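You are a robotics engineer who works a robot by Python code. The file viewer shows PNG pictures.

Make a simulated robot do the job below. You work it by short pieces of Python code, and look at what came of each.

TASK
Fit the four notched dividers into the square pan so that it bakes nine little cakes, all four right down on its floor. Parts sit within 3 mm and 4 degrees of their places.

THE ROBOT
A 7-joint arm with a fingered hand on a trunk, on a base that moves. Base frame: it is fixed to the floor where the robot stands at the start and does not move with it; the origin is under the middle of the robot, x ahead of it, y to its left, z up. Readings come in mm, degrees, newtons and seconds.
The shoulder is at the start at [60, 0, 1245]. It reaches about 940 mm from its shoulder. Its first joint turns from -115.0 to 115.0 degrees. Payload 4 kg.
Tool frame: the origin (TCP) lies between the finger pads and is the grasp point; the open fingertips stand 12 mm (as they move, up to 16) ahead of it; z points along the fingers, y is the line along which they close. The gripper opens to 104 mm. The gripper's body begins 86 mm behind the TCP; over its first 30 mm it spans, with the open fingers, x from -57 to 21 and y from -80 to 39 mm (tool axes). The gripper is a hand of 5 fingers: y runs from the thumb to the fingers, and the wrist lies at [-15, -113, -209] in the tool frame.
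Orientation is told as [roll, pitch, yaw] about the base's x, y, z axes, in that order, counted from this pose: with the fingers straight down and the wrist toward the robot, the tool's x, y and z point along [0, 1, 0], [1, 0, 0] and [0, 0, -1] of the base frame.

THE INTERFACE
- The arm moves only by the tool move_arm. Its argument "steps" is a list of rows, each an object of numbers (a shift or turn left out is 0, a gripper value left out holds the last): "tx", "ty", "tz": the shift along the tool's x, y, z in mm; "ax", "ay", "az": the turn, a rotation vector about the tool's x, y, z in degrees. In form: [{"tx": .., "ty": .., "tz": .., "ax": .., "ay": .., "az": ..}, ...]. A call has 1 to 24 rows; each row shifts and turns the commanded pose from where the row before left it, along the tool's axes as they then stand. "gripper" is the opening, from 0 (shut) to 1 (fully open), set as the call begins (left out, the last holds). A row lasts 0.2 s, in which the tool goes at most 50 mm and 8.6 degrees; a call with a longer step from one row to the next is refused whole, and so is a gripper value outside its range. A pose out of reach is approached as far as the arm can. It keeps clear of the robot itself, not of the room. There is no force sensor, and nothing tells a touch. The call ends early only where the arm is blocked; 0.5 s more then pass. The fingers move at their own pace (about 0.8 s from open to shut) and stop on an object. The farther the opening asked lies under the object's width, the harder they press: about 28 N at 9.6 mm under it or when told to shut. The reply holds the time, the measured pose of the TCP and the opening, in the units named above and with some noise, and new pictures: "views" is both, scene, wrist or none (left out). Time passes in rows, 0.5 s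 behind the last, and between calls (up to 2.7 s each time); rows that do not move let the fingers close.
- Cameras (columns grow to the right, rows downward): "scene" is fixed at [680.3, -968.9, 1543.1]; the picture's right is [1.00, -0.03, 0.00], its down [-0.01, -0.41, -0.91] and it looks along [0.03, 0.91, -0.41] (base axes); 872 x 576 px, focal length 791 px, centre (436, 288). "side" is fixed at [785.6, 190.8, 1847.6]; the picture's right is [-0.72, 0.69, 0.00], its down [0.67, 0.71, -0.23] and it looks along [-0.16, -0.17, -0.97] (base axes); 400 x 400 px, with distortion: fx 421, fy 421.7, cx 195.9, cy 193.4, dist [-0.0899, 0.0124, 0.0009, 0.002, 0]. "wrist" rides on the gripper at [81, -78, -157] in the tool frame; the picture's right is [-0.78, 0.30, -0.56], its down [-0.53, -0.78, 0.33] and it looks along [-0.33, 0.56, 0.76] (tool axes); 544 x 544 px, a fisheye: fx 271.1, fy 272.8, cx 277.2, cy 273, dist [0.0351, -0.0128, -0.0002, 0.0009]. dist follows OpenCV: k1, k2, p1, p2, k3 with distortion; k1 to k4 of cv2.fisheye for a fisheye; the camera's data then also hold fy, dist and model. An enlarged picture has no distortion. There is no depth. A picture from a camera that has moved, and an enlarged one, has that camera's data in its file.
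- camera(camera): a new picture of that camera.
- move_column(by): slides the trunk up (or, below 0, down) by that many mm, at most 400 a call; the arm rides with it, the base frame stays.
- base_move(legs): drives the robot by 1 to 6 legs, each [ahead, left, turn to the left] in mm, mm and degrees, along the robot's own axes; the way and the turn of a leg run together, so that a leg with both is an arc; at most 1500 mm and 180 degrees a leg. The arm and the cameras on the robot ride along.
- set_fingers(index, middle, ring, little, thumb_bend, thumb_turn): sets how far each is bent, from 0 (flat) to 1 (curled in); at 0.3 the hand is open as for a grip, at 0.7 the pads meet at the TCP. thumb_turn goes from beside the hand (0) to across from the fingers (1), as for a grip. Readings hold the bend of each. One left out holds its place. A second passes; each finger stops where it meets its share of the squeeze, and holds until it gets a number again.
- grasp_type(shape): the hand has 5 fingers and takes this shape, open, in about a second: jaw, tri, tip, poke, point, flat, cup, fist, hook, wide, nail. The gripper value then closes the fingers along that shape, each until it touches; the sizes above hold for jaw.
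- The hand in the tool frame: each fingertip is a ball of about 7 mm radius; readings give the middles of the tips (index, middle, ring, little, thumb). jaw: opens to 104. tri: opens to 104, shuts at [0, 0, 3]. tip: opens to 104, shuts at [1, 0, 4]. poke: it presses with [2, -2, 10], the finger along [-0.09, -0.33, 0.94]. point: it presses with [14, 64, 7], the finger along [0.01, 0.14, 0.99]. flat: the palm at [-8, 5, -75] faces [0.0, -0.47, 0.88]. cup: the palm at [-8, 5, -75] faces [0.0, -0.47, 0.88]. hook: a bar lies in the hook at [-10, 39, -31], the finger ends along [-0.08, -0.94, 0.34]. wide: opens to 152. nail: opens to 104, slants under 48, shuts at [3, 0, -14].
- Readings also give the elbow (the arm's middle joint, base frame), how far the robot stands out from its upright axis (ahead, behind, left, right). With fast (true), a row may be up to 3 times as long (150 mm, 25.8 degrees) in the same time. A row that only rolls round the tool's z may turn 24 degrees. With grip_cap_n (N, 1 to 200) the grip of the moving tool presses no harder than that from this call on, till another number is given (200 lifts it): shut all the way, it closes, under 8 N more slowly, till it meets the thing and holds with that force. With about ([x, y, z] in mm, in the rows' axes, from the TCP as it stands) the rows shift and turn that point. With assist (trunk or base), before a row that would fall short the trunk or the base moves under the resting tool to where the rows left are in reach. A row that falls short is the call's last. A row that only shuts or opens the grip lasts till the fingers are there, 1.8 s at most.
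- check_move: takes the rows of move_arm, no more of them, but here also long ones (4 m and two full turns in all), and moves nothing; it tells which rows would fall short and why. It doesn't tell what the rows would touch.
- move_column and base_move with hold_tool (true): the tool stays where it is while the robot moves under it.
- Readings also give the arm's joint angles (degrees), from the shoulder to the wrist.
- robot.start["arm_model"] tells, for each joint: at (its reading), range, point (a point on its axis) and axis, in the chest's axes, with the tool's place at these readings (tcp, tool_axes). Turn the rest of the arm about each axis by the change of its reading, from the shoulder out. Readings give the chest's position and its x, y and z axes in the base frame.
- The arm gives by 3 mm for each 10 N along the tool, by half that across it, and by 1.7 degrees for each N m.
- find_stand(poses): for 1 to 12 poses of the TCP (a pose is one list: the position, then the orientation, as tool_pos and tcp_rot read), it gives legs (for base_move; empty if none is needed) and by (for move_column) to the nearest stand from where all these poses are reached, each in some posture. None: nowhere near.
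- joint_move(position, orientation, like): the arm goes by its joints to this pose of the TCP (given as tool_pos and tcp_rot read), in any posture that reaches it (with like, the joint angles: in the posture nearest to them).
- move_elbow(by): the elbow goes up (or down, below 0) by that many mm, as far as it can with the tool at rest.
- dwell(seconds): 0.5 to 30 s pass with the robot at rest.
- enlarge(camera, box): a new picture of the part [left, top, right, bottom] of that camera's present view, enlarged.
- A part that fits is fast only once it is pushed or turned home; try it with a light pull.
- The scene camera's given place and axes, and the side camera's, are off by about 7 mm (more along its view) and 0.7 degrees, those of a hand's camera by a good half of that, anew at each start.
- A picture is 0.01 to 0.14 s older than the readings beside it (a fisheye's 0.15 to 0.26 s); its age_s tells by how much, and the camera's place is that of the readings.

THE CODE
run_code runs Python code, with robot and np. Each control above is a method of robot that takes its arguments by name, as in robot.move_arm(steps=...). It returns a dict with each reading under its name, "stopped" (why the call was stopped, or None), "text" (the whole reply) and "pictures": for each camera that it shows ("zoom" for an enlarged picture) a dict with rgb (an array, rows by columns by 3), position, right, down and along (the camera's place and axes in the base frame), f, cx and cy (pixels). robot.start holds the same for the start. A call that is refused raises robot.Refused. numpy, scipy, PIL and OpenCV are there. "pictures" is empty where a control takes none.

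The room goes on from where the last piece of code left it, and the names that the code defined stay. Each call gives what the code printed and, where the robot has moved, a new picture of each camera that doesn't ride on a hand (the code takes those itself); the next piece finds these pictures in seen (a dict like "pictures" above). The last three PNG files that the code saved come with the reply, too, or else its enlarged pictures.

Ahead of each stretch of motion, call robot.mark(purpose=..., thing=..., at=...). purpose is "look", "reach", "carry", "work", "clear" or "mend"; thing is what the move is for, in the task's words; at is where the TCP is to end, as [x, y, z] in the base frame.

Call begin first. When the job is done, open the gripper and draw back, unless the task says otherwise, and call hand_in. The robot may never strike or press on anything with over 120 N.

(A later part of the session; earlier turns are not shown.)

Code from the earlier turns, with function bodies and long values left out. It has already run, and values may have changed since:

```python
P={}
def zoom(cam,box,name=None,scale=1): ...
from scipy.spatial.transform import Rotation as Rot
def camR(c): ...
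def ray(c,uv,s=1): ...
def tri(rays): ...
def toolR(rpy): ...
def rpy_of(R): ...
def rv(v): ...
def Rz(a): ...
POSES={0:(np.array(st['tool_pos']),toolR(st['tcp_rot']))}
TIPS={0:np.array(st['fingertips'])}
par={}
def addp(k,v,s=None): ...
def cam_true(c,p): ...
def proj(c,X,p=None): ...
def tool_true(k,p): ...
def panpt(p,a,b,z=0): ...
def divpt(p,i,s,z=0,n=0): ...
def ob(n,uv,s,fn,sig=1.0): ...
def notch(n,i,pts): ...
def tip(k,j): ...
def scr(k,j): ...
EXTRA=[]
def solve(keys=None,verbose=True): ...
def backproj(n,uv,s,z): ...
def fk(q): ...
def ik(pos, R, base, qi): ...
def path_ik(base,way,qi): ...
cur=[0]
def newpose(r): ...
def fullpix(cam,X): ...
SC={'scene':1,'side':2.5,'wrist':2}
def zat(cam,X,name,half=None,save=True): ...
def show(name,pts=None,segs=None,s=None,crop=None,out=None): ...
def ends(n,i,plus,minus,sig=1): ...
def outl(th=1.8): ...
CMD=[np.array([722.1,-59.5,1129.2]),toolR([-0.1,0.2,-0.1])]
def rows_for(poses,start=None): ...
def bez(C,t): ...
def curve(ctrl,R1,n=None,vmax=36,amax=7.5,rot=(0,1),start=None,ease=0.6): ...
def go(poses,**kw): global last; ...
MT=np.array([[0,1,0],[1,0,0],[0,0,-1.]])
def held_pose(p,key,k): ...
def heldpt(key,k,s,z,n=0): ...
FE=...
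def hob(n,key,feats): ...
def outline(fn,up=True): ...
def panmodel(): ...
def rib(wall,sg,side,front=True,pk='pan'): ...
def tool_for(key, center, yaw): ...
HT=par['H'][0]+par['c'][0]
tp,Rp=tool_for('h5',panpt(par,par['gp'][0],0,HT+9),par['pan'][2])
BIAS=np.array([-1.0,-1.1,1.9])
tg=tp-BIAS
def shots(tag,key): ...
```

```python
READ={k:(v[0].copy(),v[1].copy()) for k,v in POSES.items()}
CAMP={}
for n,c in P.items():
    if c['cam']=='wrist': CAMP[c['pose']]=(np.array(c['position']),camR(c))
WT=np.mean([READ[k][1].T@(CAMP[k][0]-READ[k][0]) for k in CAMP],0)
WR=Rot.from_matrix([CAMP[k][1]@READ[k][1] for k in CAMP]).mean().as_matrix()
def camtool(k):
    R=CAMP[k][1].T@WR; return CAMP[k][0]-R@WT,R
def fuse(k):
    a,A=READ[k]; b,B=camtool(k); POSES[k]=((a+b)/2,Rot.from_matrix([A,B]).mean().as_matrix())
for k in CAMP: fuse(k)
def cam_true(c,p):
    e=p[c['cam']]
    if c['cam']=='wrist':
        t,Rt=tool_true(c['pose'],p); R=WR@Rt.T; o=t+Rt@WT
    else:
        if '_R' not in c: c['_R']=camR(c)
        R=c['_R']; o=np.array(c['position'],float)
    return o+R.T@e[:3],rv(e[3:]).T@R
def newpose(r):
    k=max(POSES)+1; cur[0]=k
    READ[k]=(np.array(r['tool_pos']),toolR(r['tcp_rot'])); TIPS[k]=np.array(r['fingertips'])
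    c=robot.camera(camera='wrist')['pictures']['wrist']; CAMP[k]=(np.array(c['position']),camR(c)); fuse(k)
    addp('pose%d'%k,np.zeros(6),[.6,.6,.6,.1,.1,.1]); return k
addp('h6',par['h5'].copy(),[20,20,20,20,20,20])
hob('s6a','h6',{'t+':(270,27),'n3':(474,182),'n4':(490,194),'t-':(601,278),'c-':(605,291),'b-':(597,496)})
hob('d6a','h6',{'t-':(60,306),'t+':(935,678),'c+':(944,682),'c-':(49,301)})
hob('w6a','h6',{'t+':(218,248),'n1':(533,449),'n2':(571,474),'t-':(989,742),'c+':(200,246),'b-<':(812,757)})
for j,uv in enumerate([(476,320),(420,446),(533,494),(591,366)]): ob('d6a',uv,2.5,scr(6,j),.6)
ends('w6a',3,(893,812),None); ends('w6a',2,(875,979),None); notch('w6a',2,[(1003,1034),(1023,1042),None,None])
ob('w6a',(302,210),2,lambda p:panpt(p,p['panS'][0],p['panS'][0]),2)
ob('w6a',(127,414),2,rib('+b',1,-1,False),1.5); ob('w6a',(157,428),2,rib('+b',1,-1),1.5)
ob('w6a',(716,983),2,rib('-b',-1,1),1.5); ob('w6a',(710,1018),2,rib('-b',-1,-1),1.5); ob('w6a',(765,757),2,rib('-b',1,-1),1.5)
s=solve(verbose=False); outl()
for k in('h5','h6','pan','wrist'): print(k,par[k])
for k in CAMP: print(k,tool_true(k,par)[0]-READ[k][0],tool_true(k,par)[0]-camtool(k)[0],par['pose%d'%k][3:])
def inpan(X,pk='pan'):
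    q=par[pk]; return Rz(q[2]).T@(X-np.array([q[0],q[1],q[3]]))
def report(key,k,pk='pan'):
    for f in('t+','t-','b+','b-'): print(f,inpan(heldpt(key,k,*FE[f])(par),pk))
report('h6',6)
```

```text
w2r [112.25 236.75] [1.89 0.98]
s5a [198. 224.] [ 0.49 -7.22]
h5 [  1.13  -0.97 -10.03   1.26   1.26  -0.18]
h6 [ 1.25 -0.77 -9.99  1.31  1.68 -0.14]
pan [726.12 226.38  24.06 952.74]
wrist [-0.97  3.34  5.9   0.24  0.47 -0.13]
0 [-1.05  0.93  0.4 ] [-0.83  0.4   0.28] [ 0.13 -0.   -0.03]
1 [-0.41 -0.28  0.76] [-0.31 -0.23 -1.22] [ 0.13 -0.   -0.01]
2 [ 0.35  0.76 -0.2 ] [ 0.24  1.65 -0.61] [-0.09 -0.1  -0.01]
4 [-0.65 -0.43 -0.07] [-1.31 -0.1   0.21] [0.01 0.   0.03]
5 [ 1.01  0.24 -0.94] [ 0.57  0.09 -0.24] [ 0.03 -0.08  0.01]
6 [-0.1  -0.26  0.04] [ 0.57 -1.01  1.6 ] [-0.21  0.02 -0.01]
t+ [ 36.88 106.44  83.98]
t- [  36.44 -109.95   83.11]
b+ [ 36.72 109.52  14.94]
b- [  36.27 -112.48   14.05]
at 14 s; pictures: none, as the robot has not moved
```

```python
HT=par['H'][0]+par['c'][0]
def corrected(key,k,center,yaw):
    o,R=held_pose(par,key,k); dR=Rz(yaw)@R.T
    return np.array(center)+dR@(CMD[0]-o),dR@CMD[1]
p1,R1=corrected('h6',6,panpt(par,par['gp'][0],0,HT+5),par['pan'][2])
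print(p1-CMD[0],rpy_of(R1))
ps=[((CMD[0]*0.3+p1*0.7)*[1,1,0]+[0,0,(CMD[0][2]+p1[2])/2],R1),(p1,R1)]+[(p1-[0,0,d],R1) for d in(3,6,9,13,17)]
r=go(ps)
shots('7a','h6')
```

```text
[ 0.12  1.93 -6.68] [-1.63 -1.36 24.06]
stopped None | t 15.5 pos [761.2, 242.0, 1002.1] rot [-1.5, -1.5, 24.2] w 0.0 
 cmd [763.1  242.13 999.73] [-1.63 -1.36 24.06] err [-1.9  -0.13  2.37] 
 tips [[8.8, 4.6, 3.7], [-8.7, 4.2, 4.0], [-24.9, -4.4, -65.1], [-36.7, -5.1, -69.5], [-0.4, -6.8, 2.6]] 
 q [-16.7, 40.5, 13.3, 110.9, 45.0, -13.6, -48.4] chest [247.7, 2.4, 1244.0]
s7a {'t+': (272, 30), 't-': (601, 286), 'c+': (269, 35), 'c-': (606, 299), 'b+': (269, 217), 'b-': (599, 501), 'B+': (273, 228), 'B-': (594, 505), 'n1': (363, 101), 'n2': (378, 112), 'n3': (476, 189), 'n4': (492, 201)}
d7a {'t+': (934, 676), 't-': (60, 311), 'c+': (943, 680), 'c-': (50, 307), 'b+': (891, 662), 'b-': (64, 316), 'B+': (879, 656), 'B-': (75, 320), 'n1': (663, 563), 'n2': (623, 546), 'n3': (361, 436), 'n4': (321, 420)}
w7a {'t+': (228, 247), 't-': (1000, 744), 'c+': (209, 245), 'c-': (997, 748), 'b+': (167, 385), 'b-': (824, 754), 'B+': (178, 396), 'B-': (812, 751), 'n1': (543, 450), 'n2': (582, 475), 'n3': (803, 618), 'n4': (832, 636)}
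at 16 s; pictures: scene, side, s7a.png, d7a.png, w7a.png
```

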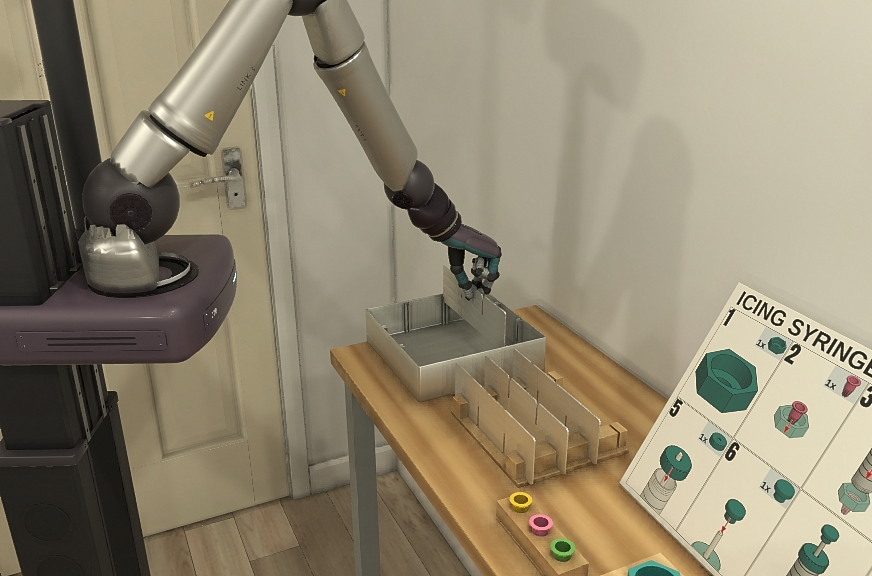

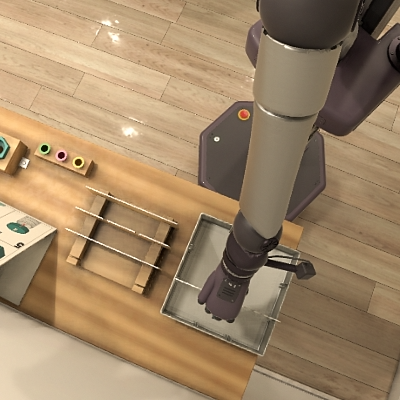

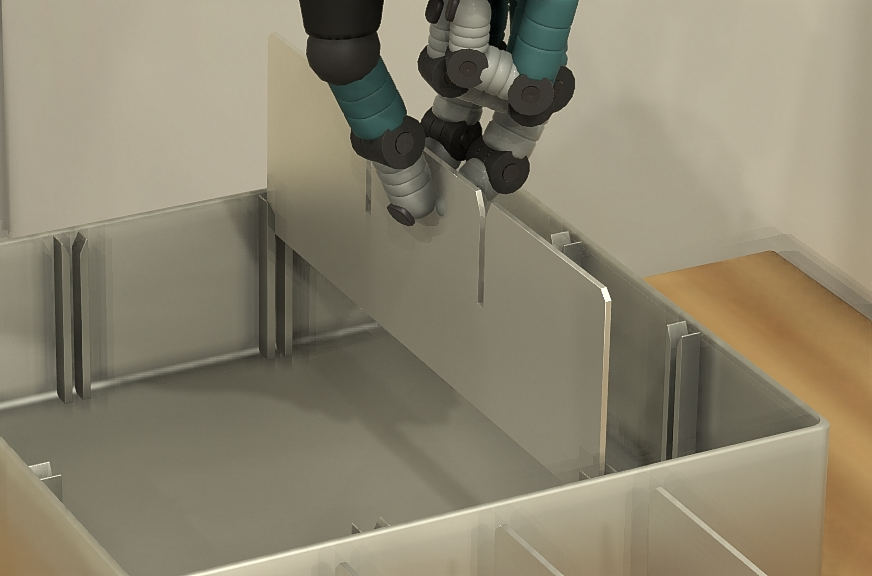

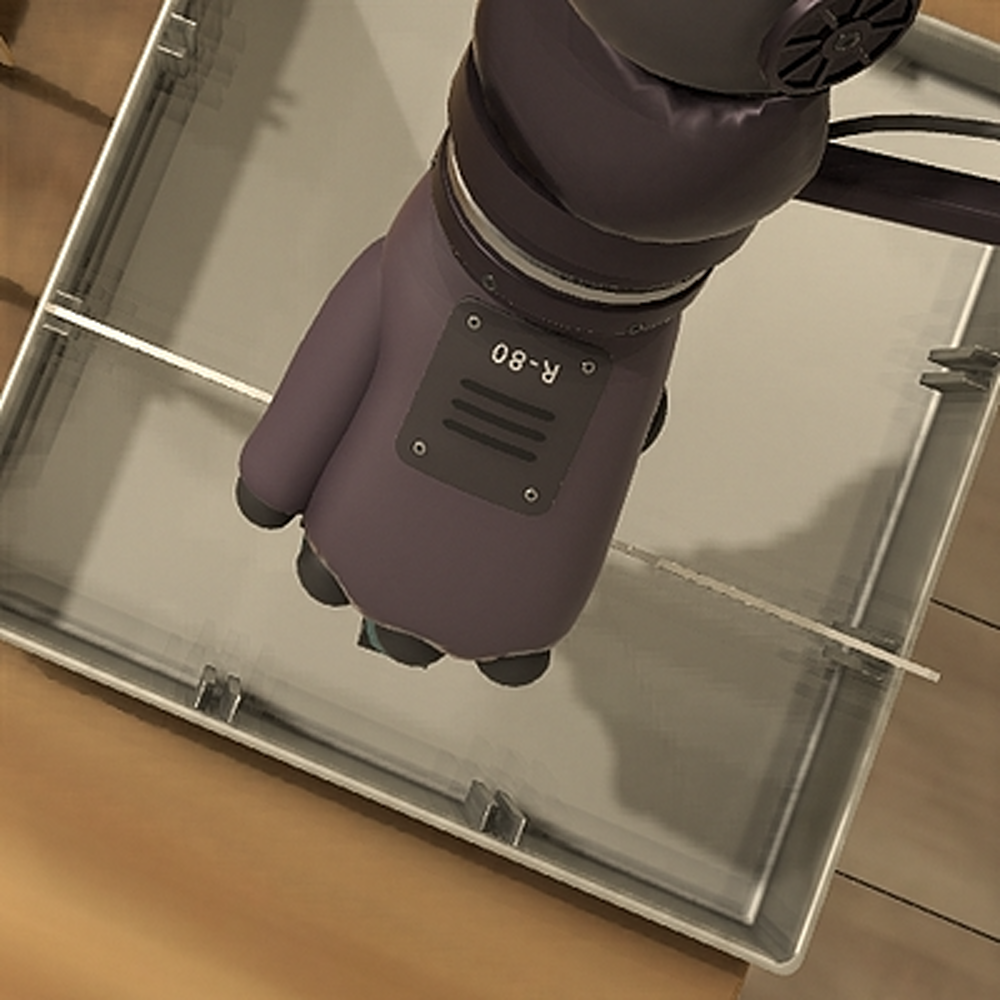

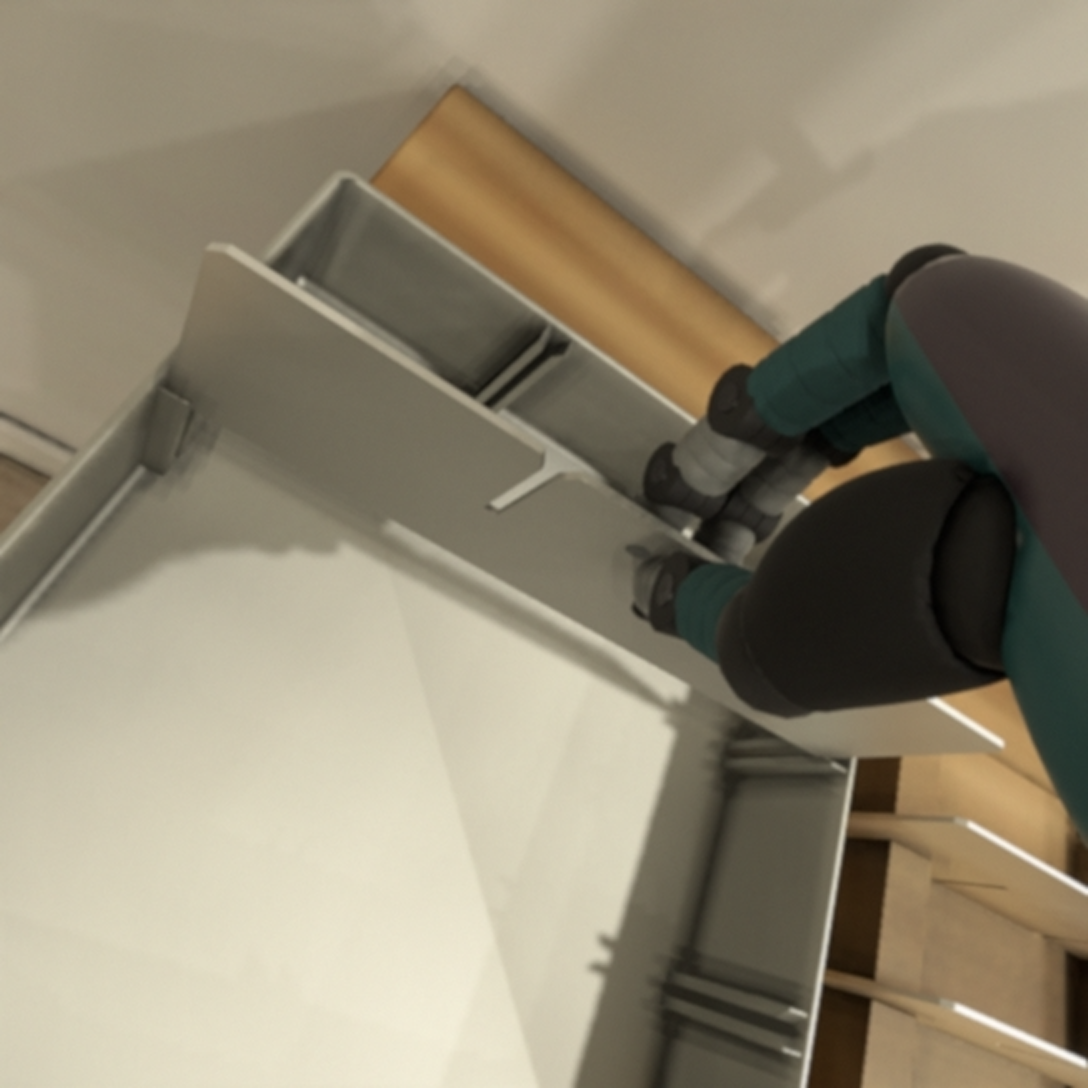

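```python
addp('fz',-59)
def ribbot(wall,sg,side):
    def f(p):
        X=rib(wall,sg,side)(p); X[2]=p['pan'][3]+p['fz'][0]; return X
    return f
ob('s1',(456,469),1.5,ribbot('+b',-1,1),2);ob('s1',(413,478),1.5,ribbot('+b',-1,-1),2);ob('s1',(790,397),1.5,ribbot('+b',1,1),2);ob('s1',(747,407),1.5,ribbot('+b',1,-1),2);ob('s2',(784,302),1.5,ribbot('+a',1,-1),2)
solve(['fz']); 
addp('h7',par['h6'].copy(),[20]*6)
hob('s7a','h7',{'t+':(274,33),'n3':(480,190),'t-':(605,288),'c-':(609,301)})
hob('d7a','h7',{'t-':(57,310),'t+':(931,674),'c+':(939,678)})
hob('w7a','h7',{'t+':(229,247),'n1':(544,450),'t-':(1001,742),'c+':(211,245)})
for j,uv in enumerate([(474,321),(419,448),(531,495),(588,367)]): ob('d7a',uv,2.5,scr(7,j),.6)
solve(['h7','pose7']); report('h7',7)
ztop=inpan(heldpt('h7',7,0,0)(par))[2]; dn=ztop-HT-par['fz'][0]; print('to go',dn)
assert 44<dn<52
r=go(curve([CMD[0]-[0,0,dn+0.7]],CMD[1],n=8))
shots('8a','h7')
```

```text
rms 0.5457812956493564
fz [-59.09] +- [0.31]
rms 0.533872277156685
h7 [  1.    -0.62 -10.11   1.81   1.65  -0.25] +- [0.17 0.24 0.37 6.11 0.16 0.13]
pose7 [ 0.44 -0.48 -0.38  0.    0.06  0.01] +- [0.21 0.19 0.4  0.08 0.09 0.09]
t+ [ 36.88 108.82  59.26]
t- [  38.28 -107.57   58.6 ]
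b+ [ 36.38 111.83  -9.77]
b- [  37.82 -110.17  -10.45]
to go 46.173415334321405
stopped None | t 17.6 pos [760.9, 242.1, 954.6] rot [-1.5, -1.5, 24.1] w 0.0 
 cmd [763.1  242.13 952.86] [-1.63 -1.36 24.06] err [-2.2  -0.03  1.74] 
 tips [[9.9, 3.1, 3.2], [-8.4, 4.3, 4.0], [-25.3, -4.0, -64.7], [-36.7, -5.1, -69.5], [-0.4, -6.8, 2.6]] 
 q [-12.0, 49.0, 19.0, 109.4, 38.3, -20.7, -45.9] chest [247.7, 2.2, 1244.1]
s8a {'t+': (277, 32), 't-': (595, 299), 'c+': (273, 37), 'c-': (600, 311), 'b+': (272, 211), 'b-': (592, 505), 'B+': (276, 222), 'B-': (587, 508), 'n1': (365, 106), 'n2': (379, 118), 'n3': (474, 197), 'n4': (489, 210)}
d8a {'t+': (935, 678), 't-': (64, 313), 'c+': (945, 682), 'c-': (54, 309), 'b+': (897, 663), 'b-': (68, 316), 'B+': (884, 657), 'B-': (79, 320), 'n1': (666, 565), 'n2': (626, 548), 'n3': (364, 439), 'n4': (325, 422)}
w8a {'t+': (230, 245), 't-': (1000, 740), 'c+': (212, 243), 'c-': (998, 744), 'b+': (168, 385), 'b-': (825, 752), 'B+': (179, 396), 'B-': (813, 749), 'n1': (545, 447), 'n2': (583, 472), 'n3': (805, 614), 'n4': (833, 633)}
at 18 s; pictures: scene, side, s8a.png, d8a.png, w8a.png
```

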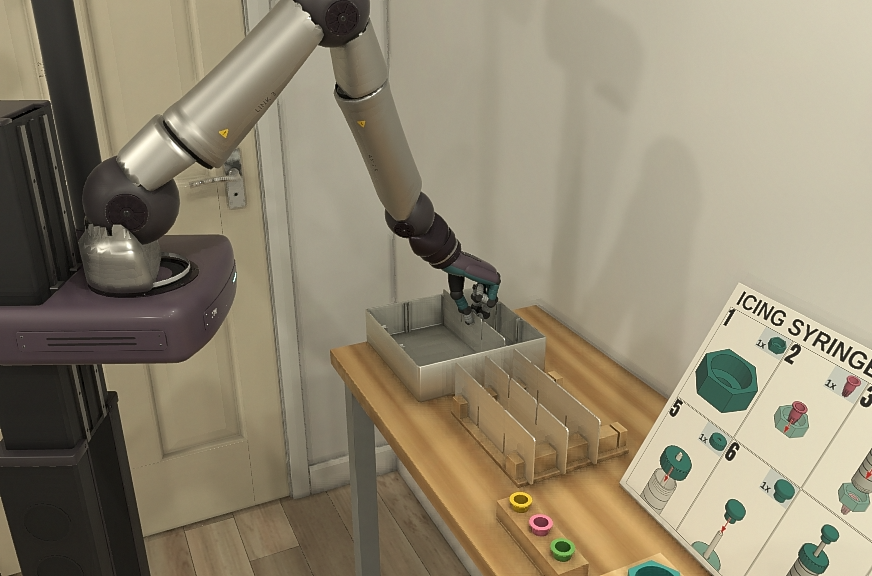

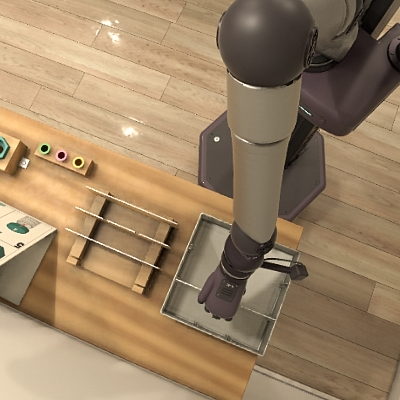

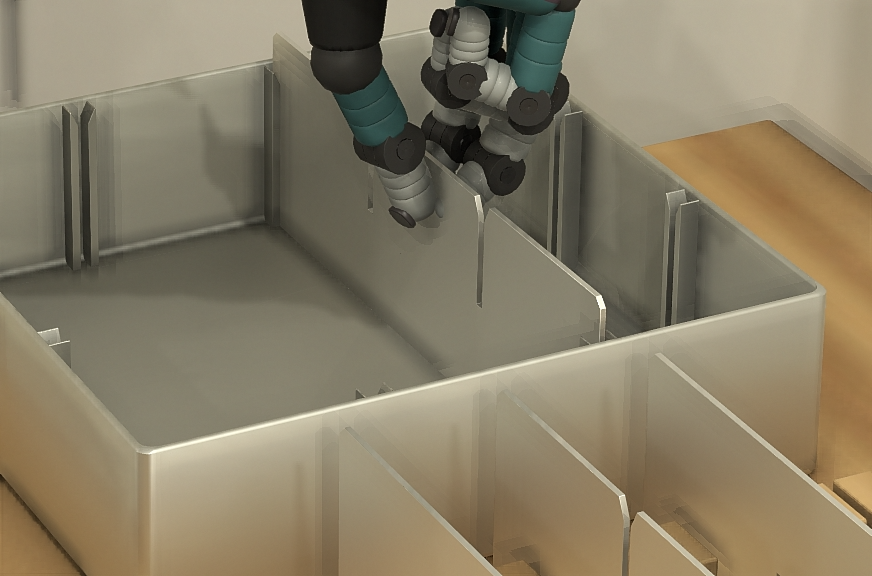

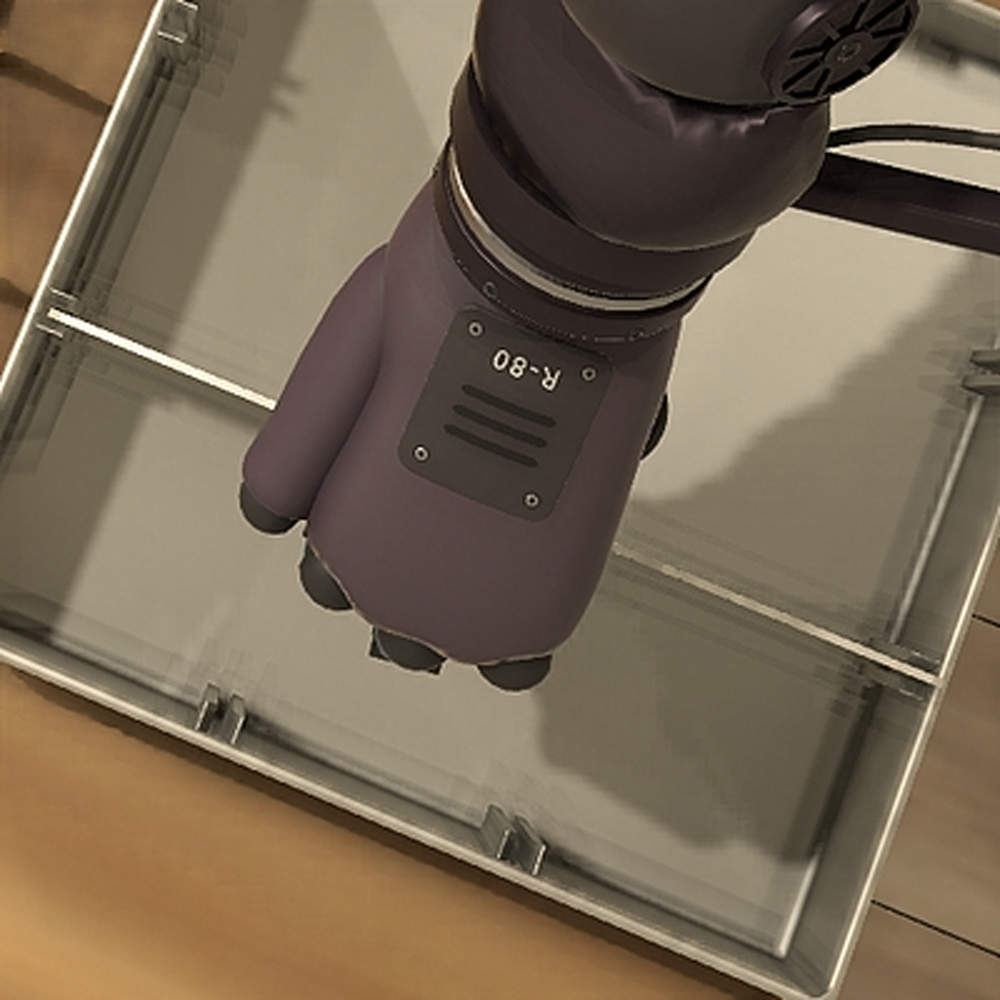

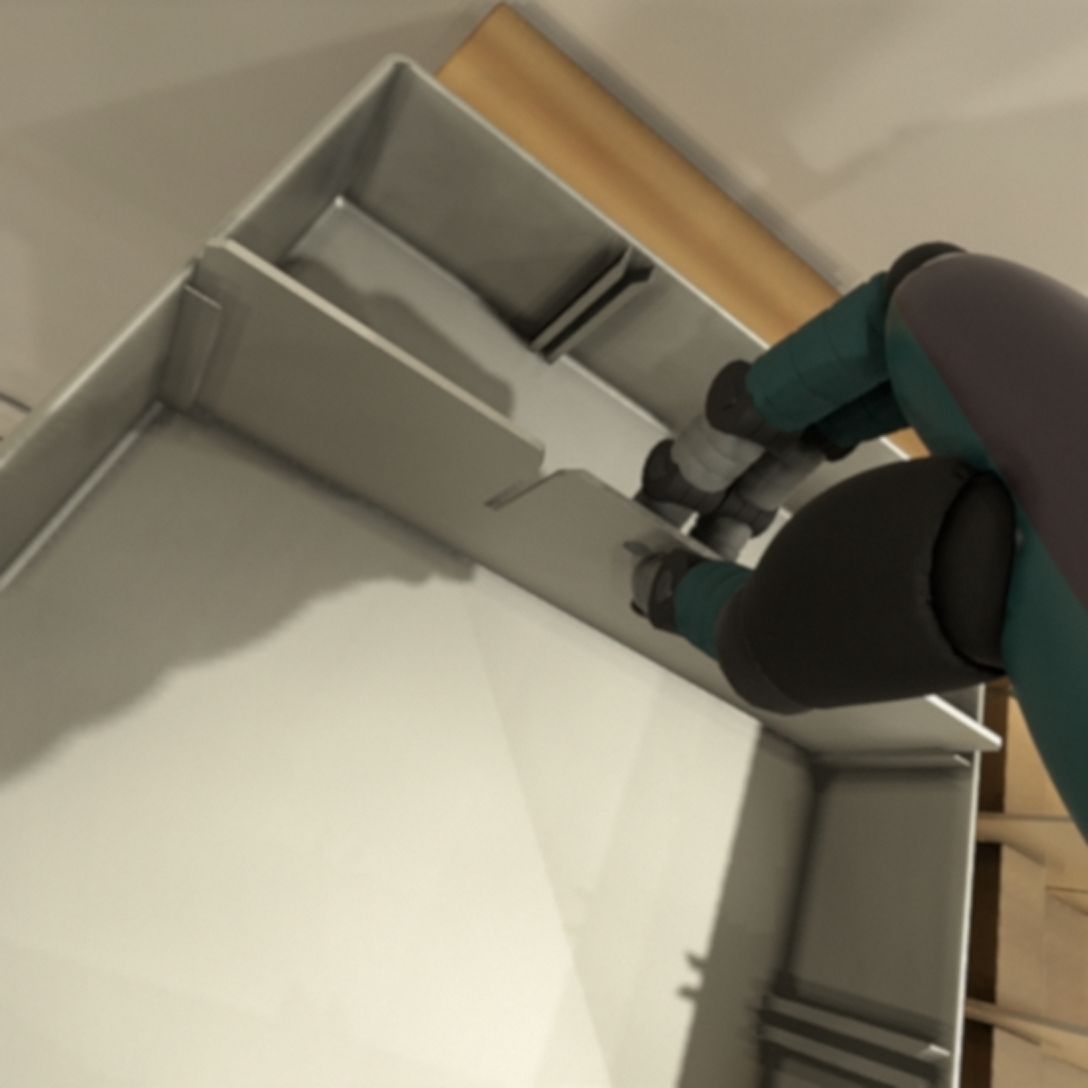

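```python
def bp_tool(n,uv,x):
    c=P[n]; o,R=cam_true(c,par); u=(np.array(uv)+.5)/SC[c['cam']]-.5
    d=R.T@np.array([(u[0]-c['cx'])/c['f'],(u[1]-c['cy'])/c['f'],1]); t,Rt=tool_true(c['pose'],par)
    o=Rt.T@(o-t); d=Rt.T@d; return o+d*(x-o[0])/d[0]
print('open28: mid DIP',bp_tool('s2h',(595,481),-17),'idx DIP',bp_tool('w2r',(821,350),17),'idx PIP',bp_tool('w2r',(879,295),17),'mid PIP outer edge',bp_tool('s2h',(669,358),-10), 'little PIP',bp_tool('s2h',(622,424),-46),'ring DIP',bp_tool('s2h',(500,432),-33))
print('shut: mid DIP',bp_tool('s7a',(512,172),-17),'mid PIP',bp_tool('s7a',(557,82),-17),'idx DIP',bp_tool('w7a',(657,470),17),'idx PIP',bp_tool('w7a',(726,397),17),'thumb IP',bp_tool('s7a',(405,141),-9))
print('open28 thumb IP',bp_tool('s2h',(346,484),-9))
```

```text
open28: mid DIP [-17.    35.89  -7.34] idx DIP [17.   30.09 -8.68] idx PIP [ 17.    38.16 -29.83] mid PIP outer edge [-10.    60.33 -31.57] little PIP [-46.    18.55 -40.35] ring DIP [-33.    -5.73 -37.74]
shut: mid DIP [-17.    18.94  -5.61] mid PIP [-17.    35.05 -32.2 ] idx DIP [17.   12.13 -7.73] idx PIP [ 17.    24.22 -28.41] thumb IP [ -9.   -13.69 -20.09]
open28 thumb IP [ -9.   -30.31 -18.34]
at 18 s; pictures: none, as the robot has not moved
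```

```python
def arc(tg,R1,h=70,vmax=40,**kw):
    p=CMD[0]; zt=max(p[2],tg[2])+h
    a=np.array([p[0],p[1],zt]); b=np.array([tg[0],tg[1],zt])
    return curve([a,a,b,b,tg],R1,vmax=vmax,**kw)
BIAS=np.array([-0.7,-1.2,1.9])
robot.mark(purpose='clear',thing='first divider with its notches up',at=[float(x) for x in CMD[0]])
r=go([(CMD[0],CMD[1])],gripper=0.16)
tg=divpt(par,2,0,-11.5); print(tg)
robot.mark(purpose='reach',thing='second divider with its notches up',at=[float(x) for x in tg])
ps=arc(tg-BIAS,toolR([0,0,par['d2'][2]]),h=62,ease=0.85,rot=(.1,.8))
print(np.array([p for p,_ in ps]))
r=go(ps)
k=cur[0]; T=[tip(k,j)(par) for j in range(5)]
zat('scene',T+[divpt(par,2,0,-30)],'s10h'); zat('wrist',[divpt(par,2,110),divpt(par,2,-110),divpt(par,2,110,-68),T[0],T[4]],'w10r')
print((proj(P['w10r'],[divpt(par,i,s*108) for s in(1,-1) for i in (2,3)])+.5)*2-.5)
```

```text
stopped None | t 19.0 pos [760.6, 242.0, 954.1] rot [-1.4, -1.4, 24.1] w 18.0 
 cmd [763.1  242.13 952.86] [-1.63 -1.36 24.06] err [-2.5  -0.13  1.24] 
 tips [[9.9, 15.6, 4.3], [-8.5, 16.6, 3.8], [-25.3, -6.7, -56.0], [-37.2, -8.0, -63.2], [-0.2, -17.2, 2.7]] 
 q [-11.8, 49.1, 19.2, 109.5, 38.0, -20.7, -45.9] chest [247.7, 2.4, 1244.1]
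[815.78 -19.33 957.92]
[[ 763.11  242.09  960.87]
 [ 763.42  240.6   976.82]
 [ 765.95  228.24  995.83]
 [ 771.45  201.41 1006.53]
 [ 778.26  168.2  1011.57]
 [ 785.73  131.79 1013.74]
 [ 793.41   94.34 1013.87]
 [ 800.88   57.92 1012.02]
 [ 807.71   24.64 1007.51]
 [ 813.3    -2.65  997.93]
 [ 816.11  -16.32  979.94]
 [ 816.47  -18.08  964.03]
 [ 816.48  -18.13  956.02]]
stopped None | t 22.1 pos [815.8, -20.7, 957.7] rot [0.0, -0.4, 24.1] w 18.0 
 cmd [816.48 -18.13 956.02] [ 0.    0.   24.05] err [-0.68 -2.57  1.68] 
 tips [[9.9, 15.6, 4.3], [-8.5, 16.6, 3.8], [-24.3, -6.7, -55.1], [-36.1, -8.8, -62.5], [-0.2, -17.2, 2.7]] 
 q [37.7, 54.4, 33.8, 105.1, 9.7, -1.8, -57.1] chest [246.3, 0.6, 1246.0]
[[ 194.33  258.41]
 [ 343.36   99.23]
 [ 999.43  766.87]
 [1008.18  595.43]]
at 22 s; pictures: scene, side, s10h.png, w10r.png
```

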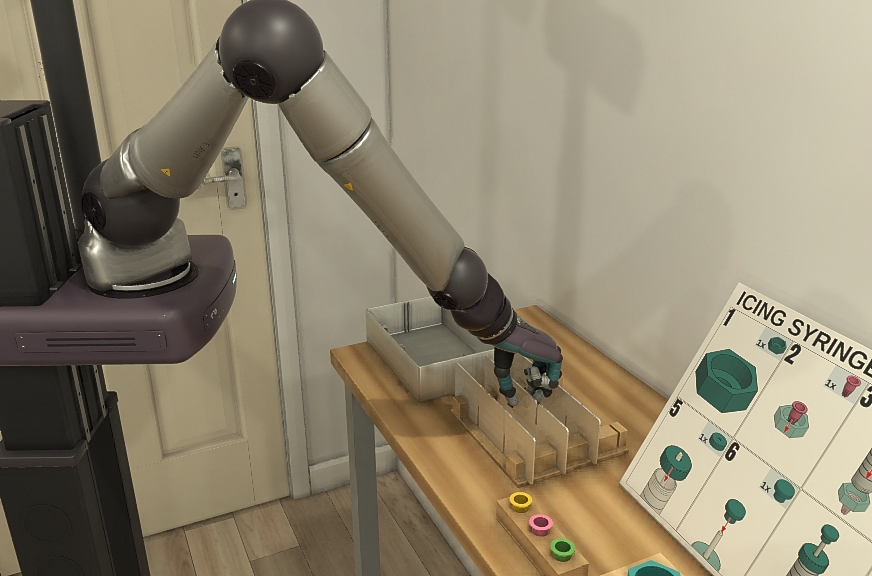

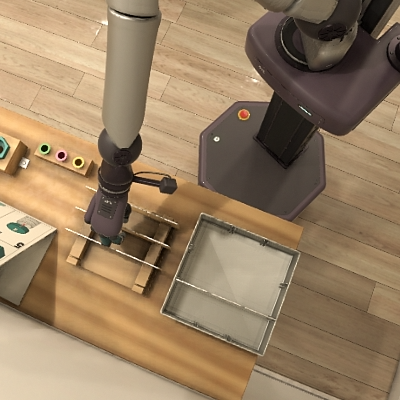

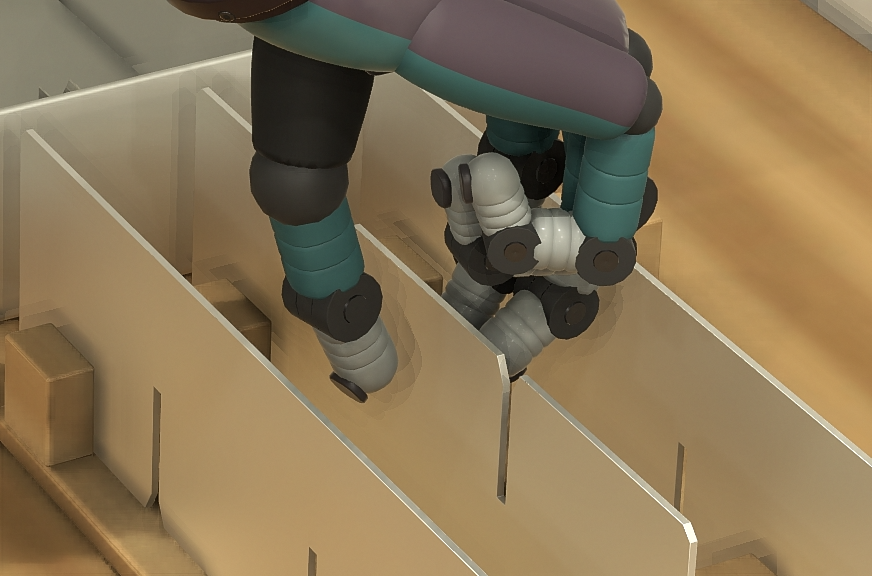

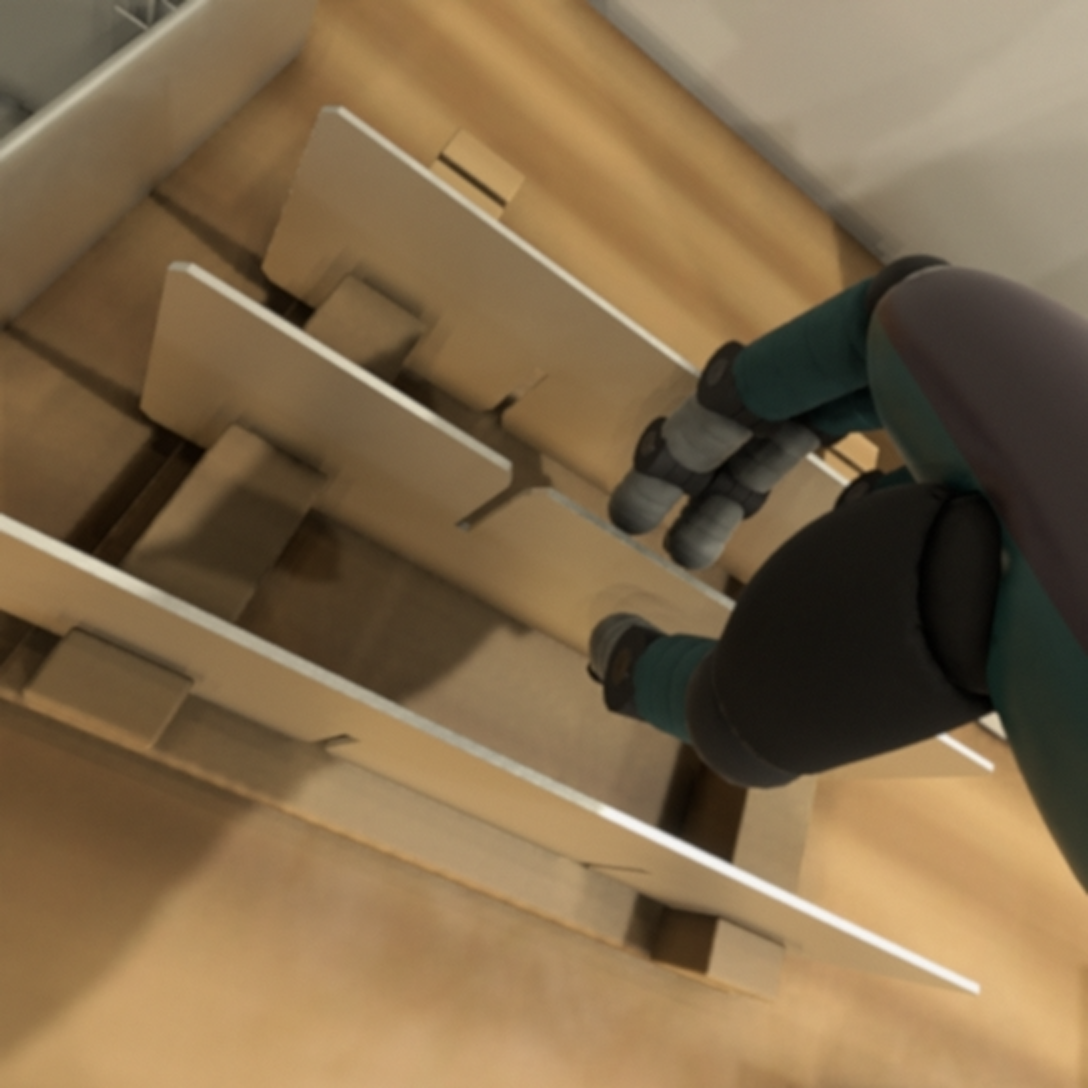

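```python
ends('w10r',2,(187,268),(990,766)); ends('w10r',3,(339,110),None); ends('w10r',1,None,(977,989)); notch('w10r',2,[(508,467),(548,492),None,None])
ob('w10r',(634,508),2,tip(10,0),1.5); ob('w10r',(690,543),2,tip(10,1),1.5)
solve(['pose10'])
t,R=tool_true(10,par); print('d2 in hand',R.T@(divpt(par,2,0)-t))
zat('side',[panpt(par,a,b) for a in(-115,115) for b in(-115,115)],'dp1',save=False); show('dp1',segs=panmodel())
r=go([(CMD[0],CMD[1])],gripper=0.0)
addp('g2',list(R.T@(divpt(par,2,0)-t)+[0,0,0.5])+[1.0,0.8,0])
tp,Rp=tool_for('g2',panpt(par,-par['gp'][0],0,HT+11),par['pan'][2])
BIAS=np.array([-1.6,-0.5,2.2]); tg=tp-BIAS
robot.mark(purpose='carry',thing='second divider with its notches up',at=[float(x) for x in tp-[0,0,70]])
def liftcarry(tg,Rp,lift,top,vmax=36,rot=(0.15,0.9)):
    p=CMD[0].copy(); R=CMD[1]
    up=[(p+[0,0,d],R) for d in lift]
    s=(up[-1][0],R); a=np.array([p[0],p[1],top]); b=np.array([tg[0],tg[1],top])
    return up+curve([a,a,b,tg],Rp,start=s,vmax=vmax,ease=0.45,rot=rot)
ps=liftcarry(tg,Rp,[6,18,34,54],1046)
print(np.array([p for p,_ in ps]))
r=go(ps)
shots('12a','g2')
```

```text
rms 0.5796225322700137
pose10 [ 0.4  -0.02  2.68  0.04  0.01 -0.06] +- [0.23 0.18 0.33 0.09 0.1  0.08]
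d2 in hand [ 1.35 -0.09 -8.59]
stopped None | t 23.6 pos [815.9, -20.2, 957.2] rot [0.0, -0.4, 24.1] w 0.4 
 cmd [816.48 -18.13 956.02] [ 0.    0.   24.05] err [-0.58 -2.07  1.18] 
 tips [[7.8, 4.8, 3.9], [-8.0, 5.0, 3.7], [-25.2, -6.7, -58.2], [-36.5, -7.7, -64.2], [0.4, -6.1, 1.4]] 
 q [37.7, 54.4, 33.7, 105.1, 9.7, -1.9, -57.1] chest [246.4, 0.7, 1245.9]
[[ 816.48  -18.13  962.02]
 [ 816.48  -18.13  974.02]
 [ 816.48  -18.13  990.02]
 [ 816.48  -18.13 1010.02]
 [ 814.81  -15.01 1027.81]
 [ 804.62    4.04 1037.96]
 [ 790.89   29.72 1041.4 ]
 [ 775.34   58.77 1042.56]
 [ 758.89   89.52 1042.42]
 [ 742.45  120.25 1041.33]
 [ 726.93  149.27 1039.42]
 [ 713.14  175.04 1036.72]
 [ 701.8   196.25 1032.98]
 [ 694.26  210.34 1025.32]]
stopped None | t 26.9 pos [692.4, 209.9, 1027.2] rot [-1.0, -1.0, 24.0] w 0.4 
 cmd [ 694.26  210.34 1025.32] [-0.8  -1.   24.07] err [-1.86 -0.44  1.88] 
 tips [[8.4, 4.4, 4.4], [-7.5, 3.5, 2.8], [-24.9, -4.1, -65.7], [-36.8, -6.4, -69.7], [0.4, -6.1, 1.4]] 
 q [-8.2, 30.9, 22.4, 125.3, 42.7, -17.6, -46.2] chest [246.6, 1.0, 1243.8]
s12a {'t+': (285, 31), 't-': (585, 283), 'c+': (282, 36), 'c-': (589, 296), 'b+': (286, 220), 'b-': (587, 502), 'B+': (290, 231), 'B-': (583, 507), 'n1': (368, 101), 'n2': (381, 111), 'n3': (470, 187), 'n4': (485, 199)}
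d12a {'t+': (943, 675), 't-': (62, 309), 'c+': (952, 680), 'c-': (51, 306), 'b+': (890, 683), 'b-': (55, 336), 'B+': (876, 679), 'B-': (66, 342), 'n1': (670, 561), 'n2': (630, 545), 'n3': (365, 435), 'n4': (325, 418)}
w12a {'t+': (219, 246), 't-': (998, 741), 'c+': (201, 245), 'c-': (996, 745), 'b+': (165, 383), 'b-': (824, 752), 'B+': (175, 394), 'B-': (812, 749), 'n1': (533, 446), 'n2': (572, 471), 'n3': (797, 613), 'n4': (826, 632)}
at 27 s; pictures: scene, side, s12a.png, d12a.png, w12a.png
```

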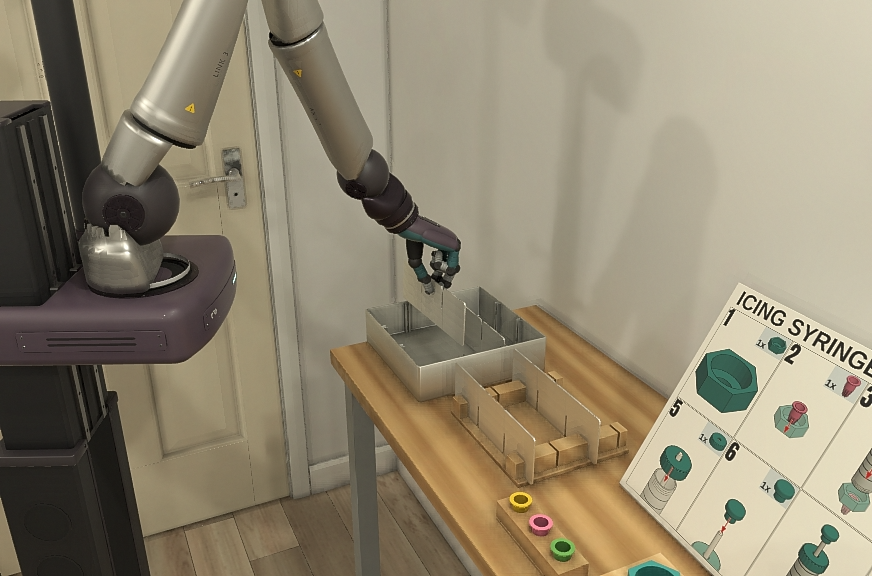

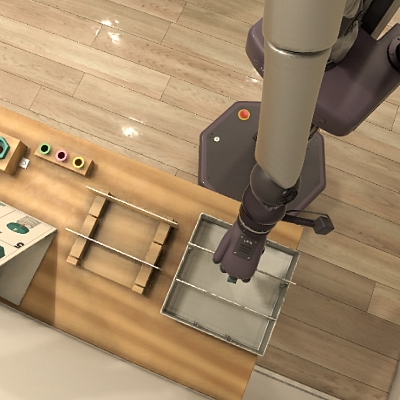

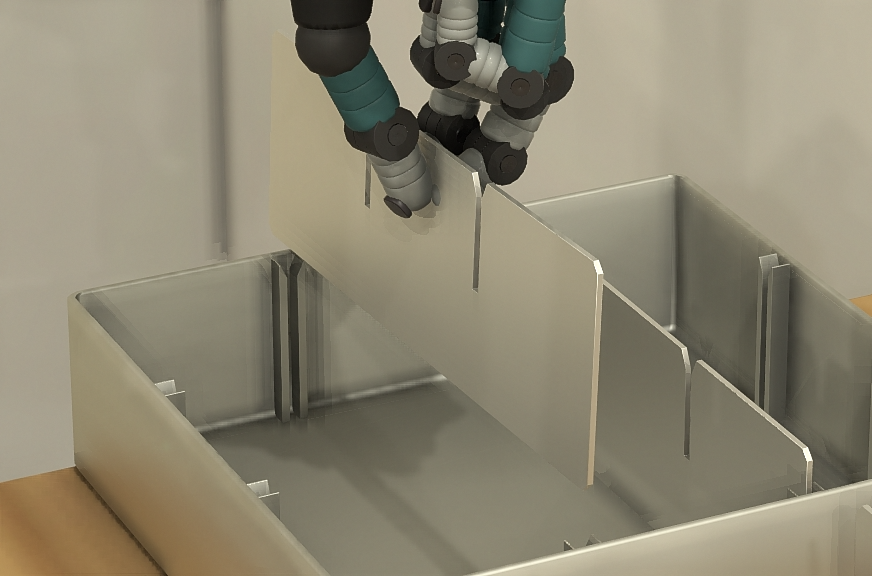

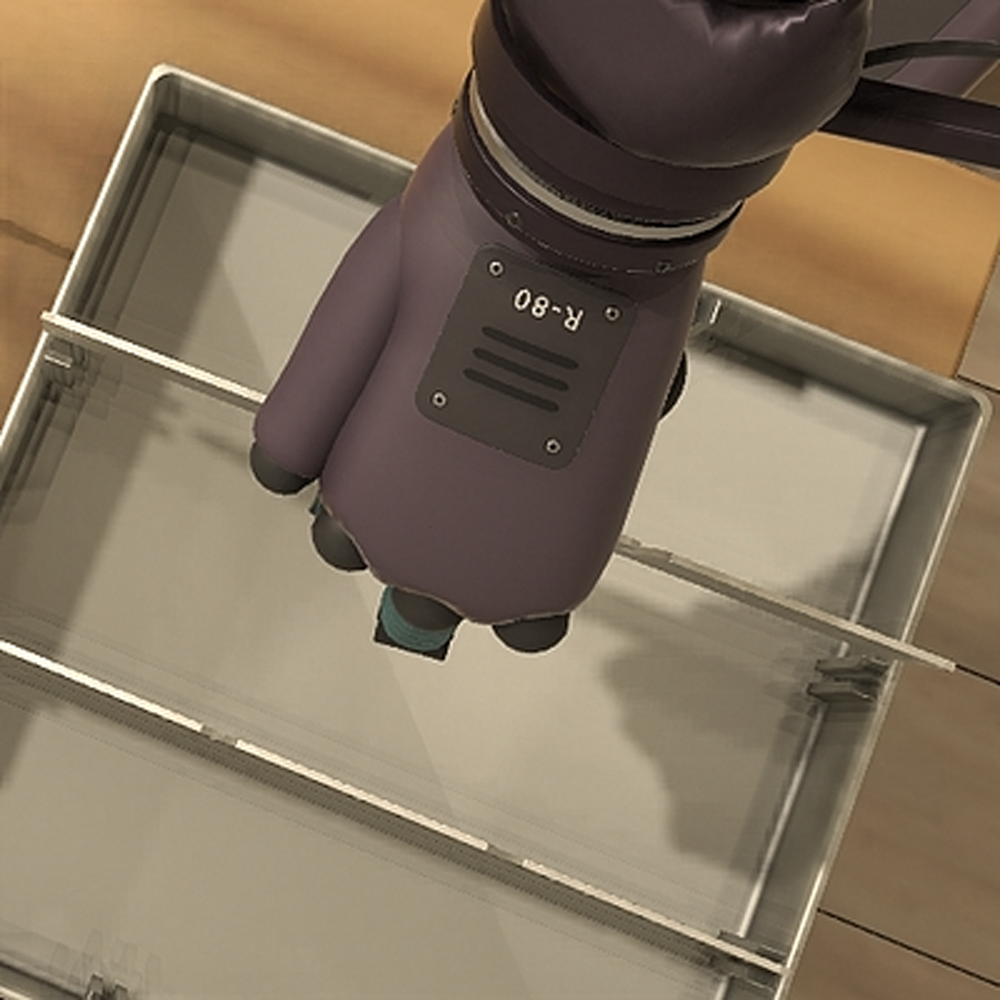

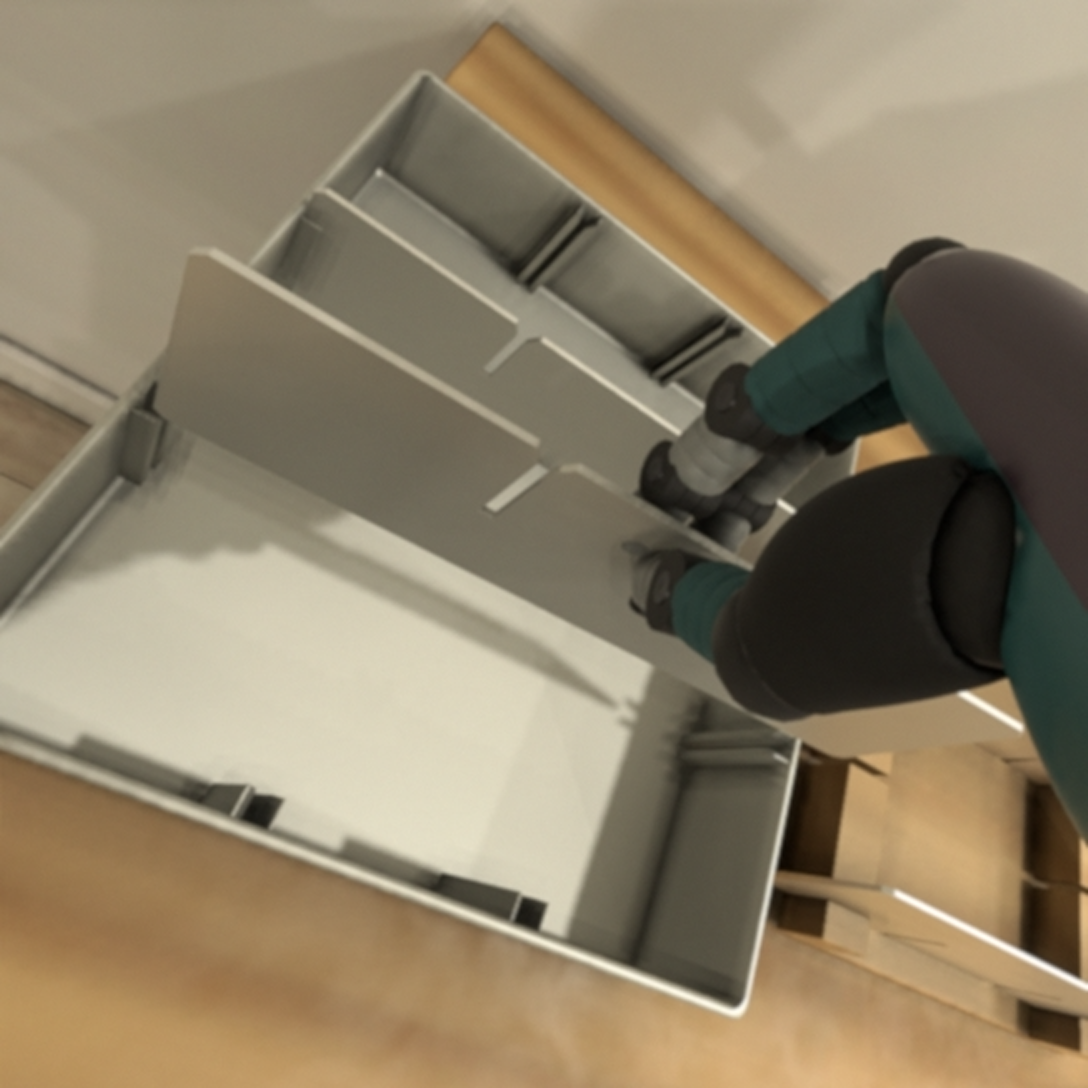

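```python
addp('h12',par['g2'].copy(),[20]*6); del par['g2']
addp('pan2',par['pan'].copy())
EXTRA.append(lambda p:np.array([(p['pan2'][3]-p['pan'][3])/0.02]))
def pp(pk,a,b,z=0): return lambda p:panpt(dict(p,pan=p[pk]),a*p['panS'][0],b*p['panS'][0],z)
hob('s12a','h12',{'n3':(474,172),'n4':(490,184),'t-':(597,261),'c-':(601,274),'b-':(591,484),'t+':(278,33)})
hob('d12a','h12',{'t-':(54,318),'t+':(944,663),'c+':(954,667),'c-':(43,315),'b-':(47,331)})
hob('w12a','h12',{'t+':(211,252),'n1':(538,442),'n2':(579,467),'c+':(192,252)})
for j,uv in enumerate([(496,268),(439,399),(552,446),(612,313)]): ob('d12a',uv,2.5,scr(12,j),.6)
ob('d12a',(161,67),2.5,pp('pan2',-1,-1),1.5); ob('d12a',(988,400),2.5,pp('pan2',-1,1),1.5)
ob('w12a',(423,72),2,pp('pan2',1,1),1.5); ob('w12a',(740,1012),2,pp('pan2',-1,-1),1.5)
ob('s12a',(74,295),1,pp('pan2',-1,1),3); ob('s12a',(678,176),1,pp('pan2',1,1),3)
for n,uv,a in [('s12a',(174,380),('-a',1,1,True)),('s12a',(185,392),('-a',1,-1,True)),('s12a',(267,480),('-a',-1,1,True)),('s12a',(279,493),('-a',-1,-1,True)),
  ('s12a',(759,257),('+a',1,1,True)),('s12a',(773,268),('+a',1,-1,True)),('s12a',(777,253),('+a',1,1,False)),('s12a',(790,264),('+a',1,-1,False)),('s12a',(564,541),('-b',-1,-1,True)),('s12a',(593,534),('-b',-1,1,True)),
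  ('s12a',(272,259),('+b',-1,-1,False)),('s12a',(280,265),('+b',-1,-1,True)),('s12a',(306,262),('+b',-1,1,True)),
  ('w12a',(250,787),('-a',1,1,True)),('w12a',(283,799),('-a',1,-1,True)),('w12a',(520,893),('-a',-1,1,True)),('w12a',(547,902),('-a',-1,-1,True)),('w12a',(132,410),('+b',-1,-1,False)),('w12a',(161,423),('+b',-1,-1,True))]:
    ob(n,uv,SC[P[n]['cam']],rib(*a,pk='pan2'),1.3)
# seated divider: lateral place, shift along, top height, pitch
def seated(key,pk,along,f):
    def fn(p):
        s_,z_=[v(p) if callable(v) else v for v in FE[f]]; e=p[key]
        a,b=(e[0],s_+e[1]) if along=='b' else (-(s_+e[1]),e[0])
        return panpt(dict(p,pan=p[pk]),a,b,e[2]+z_+np.radians(e[3])*s_)
    return fn
addp('e4',[37.4,0,13,0],[.5,2,10,1])
for n,fe in {'s12a':{'n3':(685,347),'n4':(701,361),'t-':(806,447),'c-':(810,460)},'w12a':{'t+':(327,192),'n1':(518,323),'n2':(543,340)},'d12a':{'n4':(203,729),'n3':(238,744),'n2':(487,847),'n1':(524,862)}}.items():
    for f,uv in fe.items(): ob(n,uv,SC[P[n]['cam']],seated('e4','pan2','b',f),1.2)
s=solve(verbose=False); outl()
for k in('h12','pan','pan2','e4','fz','H','c','dz','wrist','pose10','pose12'): print(k,par[k])
report('h12',12,'pan2')
```

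```text
w2r [112.25 236.75] [2.17 1.06]
s5a [198. 224.] [ 0.71 -7.37]
w12a [141.25 399.25] [2.85 1.09]
w12a [163.25  95.75] [2.19 0.45]
h12 [  1.65   0.57 -11.51   3.74  -0.48  -1.51]
pan [725.84 227.37  24.04 952.09]
pan2 [726.01 227.47  24.06 952.09]
e4 [37.42  0.7  12.47 -0.38]
fz [-59.04]
H [69.1]
c [2.83]
dz [969.03]
wrist [-1.07  3.16  5.5   0.22  0.5  -0.11]
pose10 [ 0.28  0.06  2.15  0.04  0.01 -0.05]
pose12 [ 0.05 -0.61  0.19 -0.31 -0.04 -0.01]
t+ [-39.96 106.85  83.64]
t- [ -34.49 -109.76   90.15]
b+ [-43.46 107.52  14.57]
b- [ -37.85 -114.74   21.25]
at 27 s; pictures: none, as the robot has not moved
```

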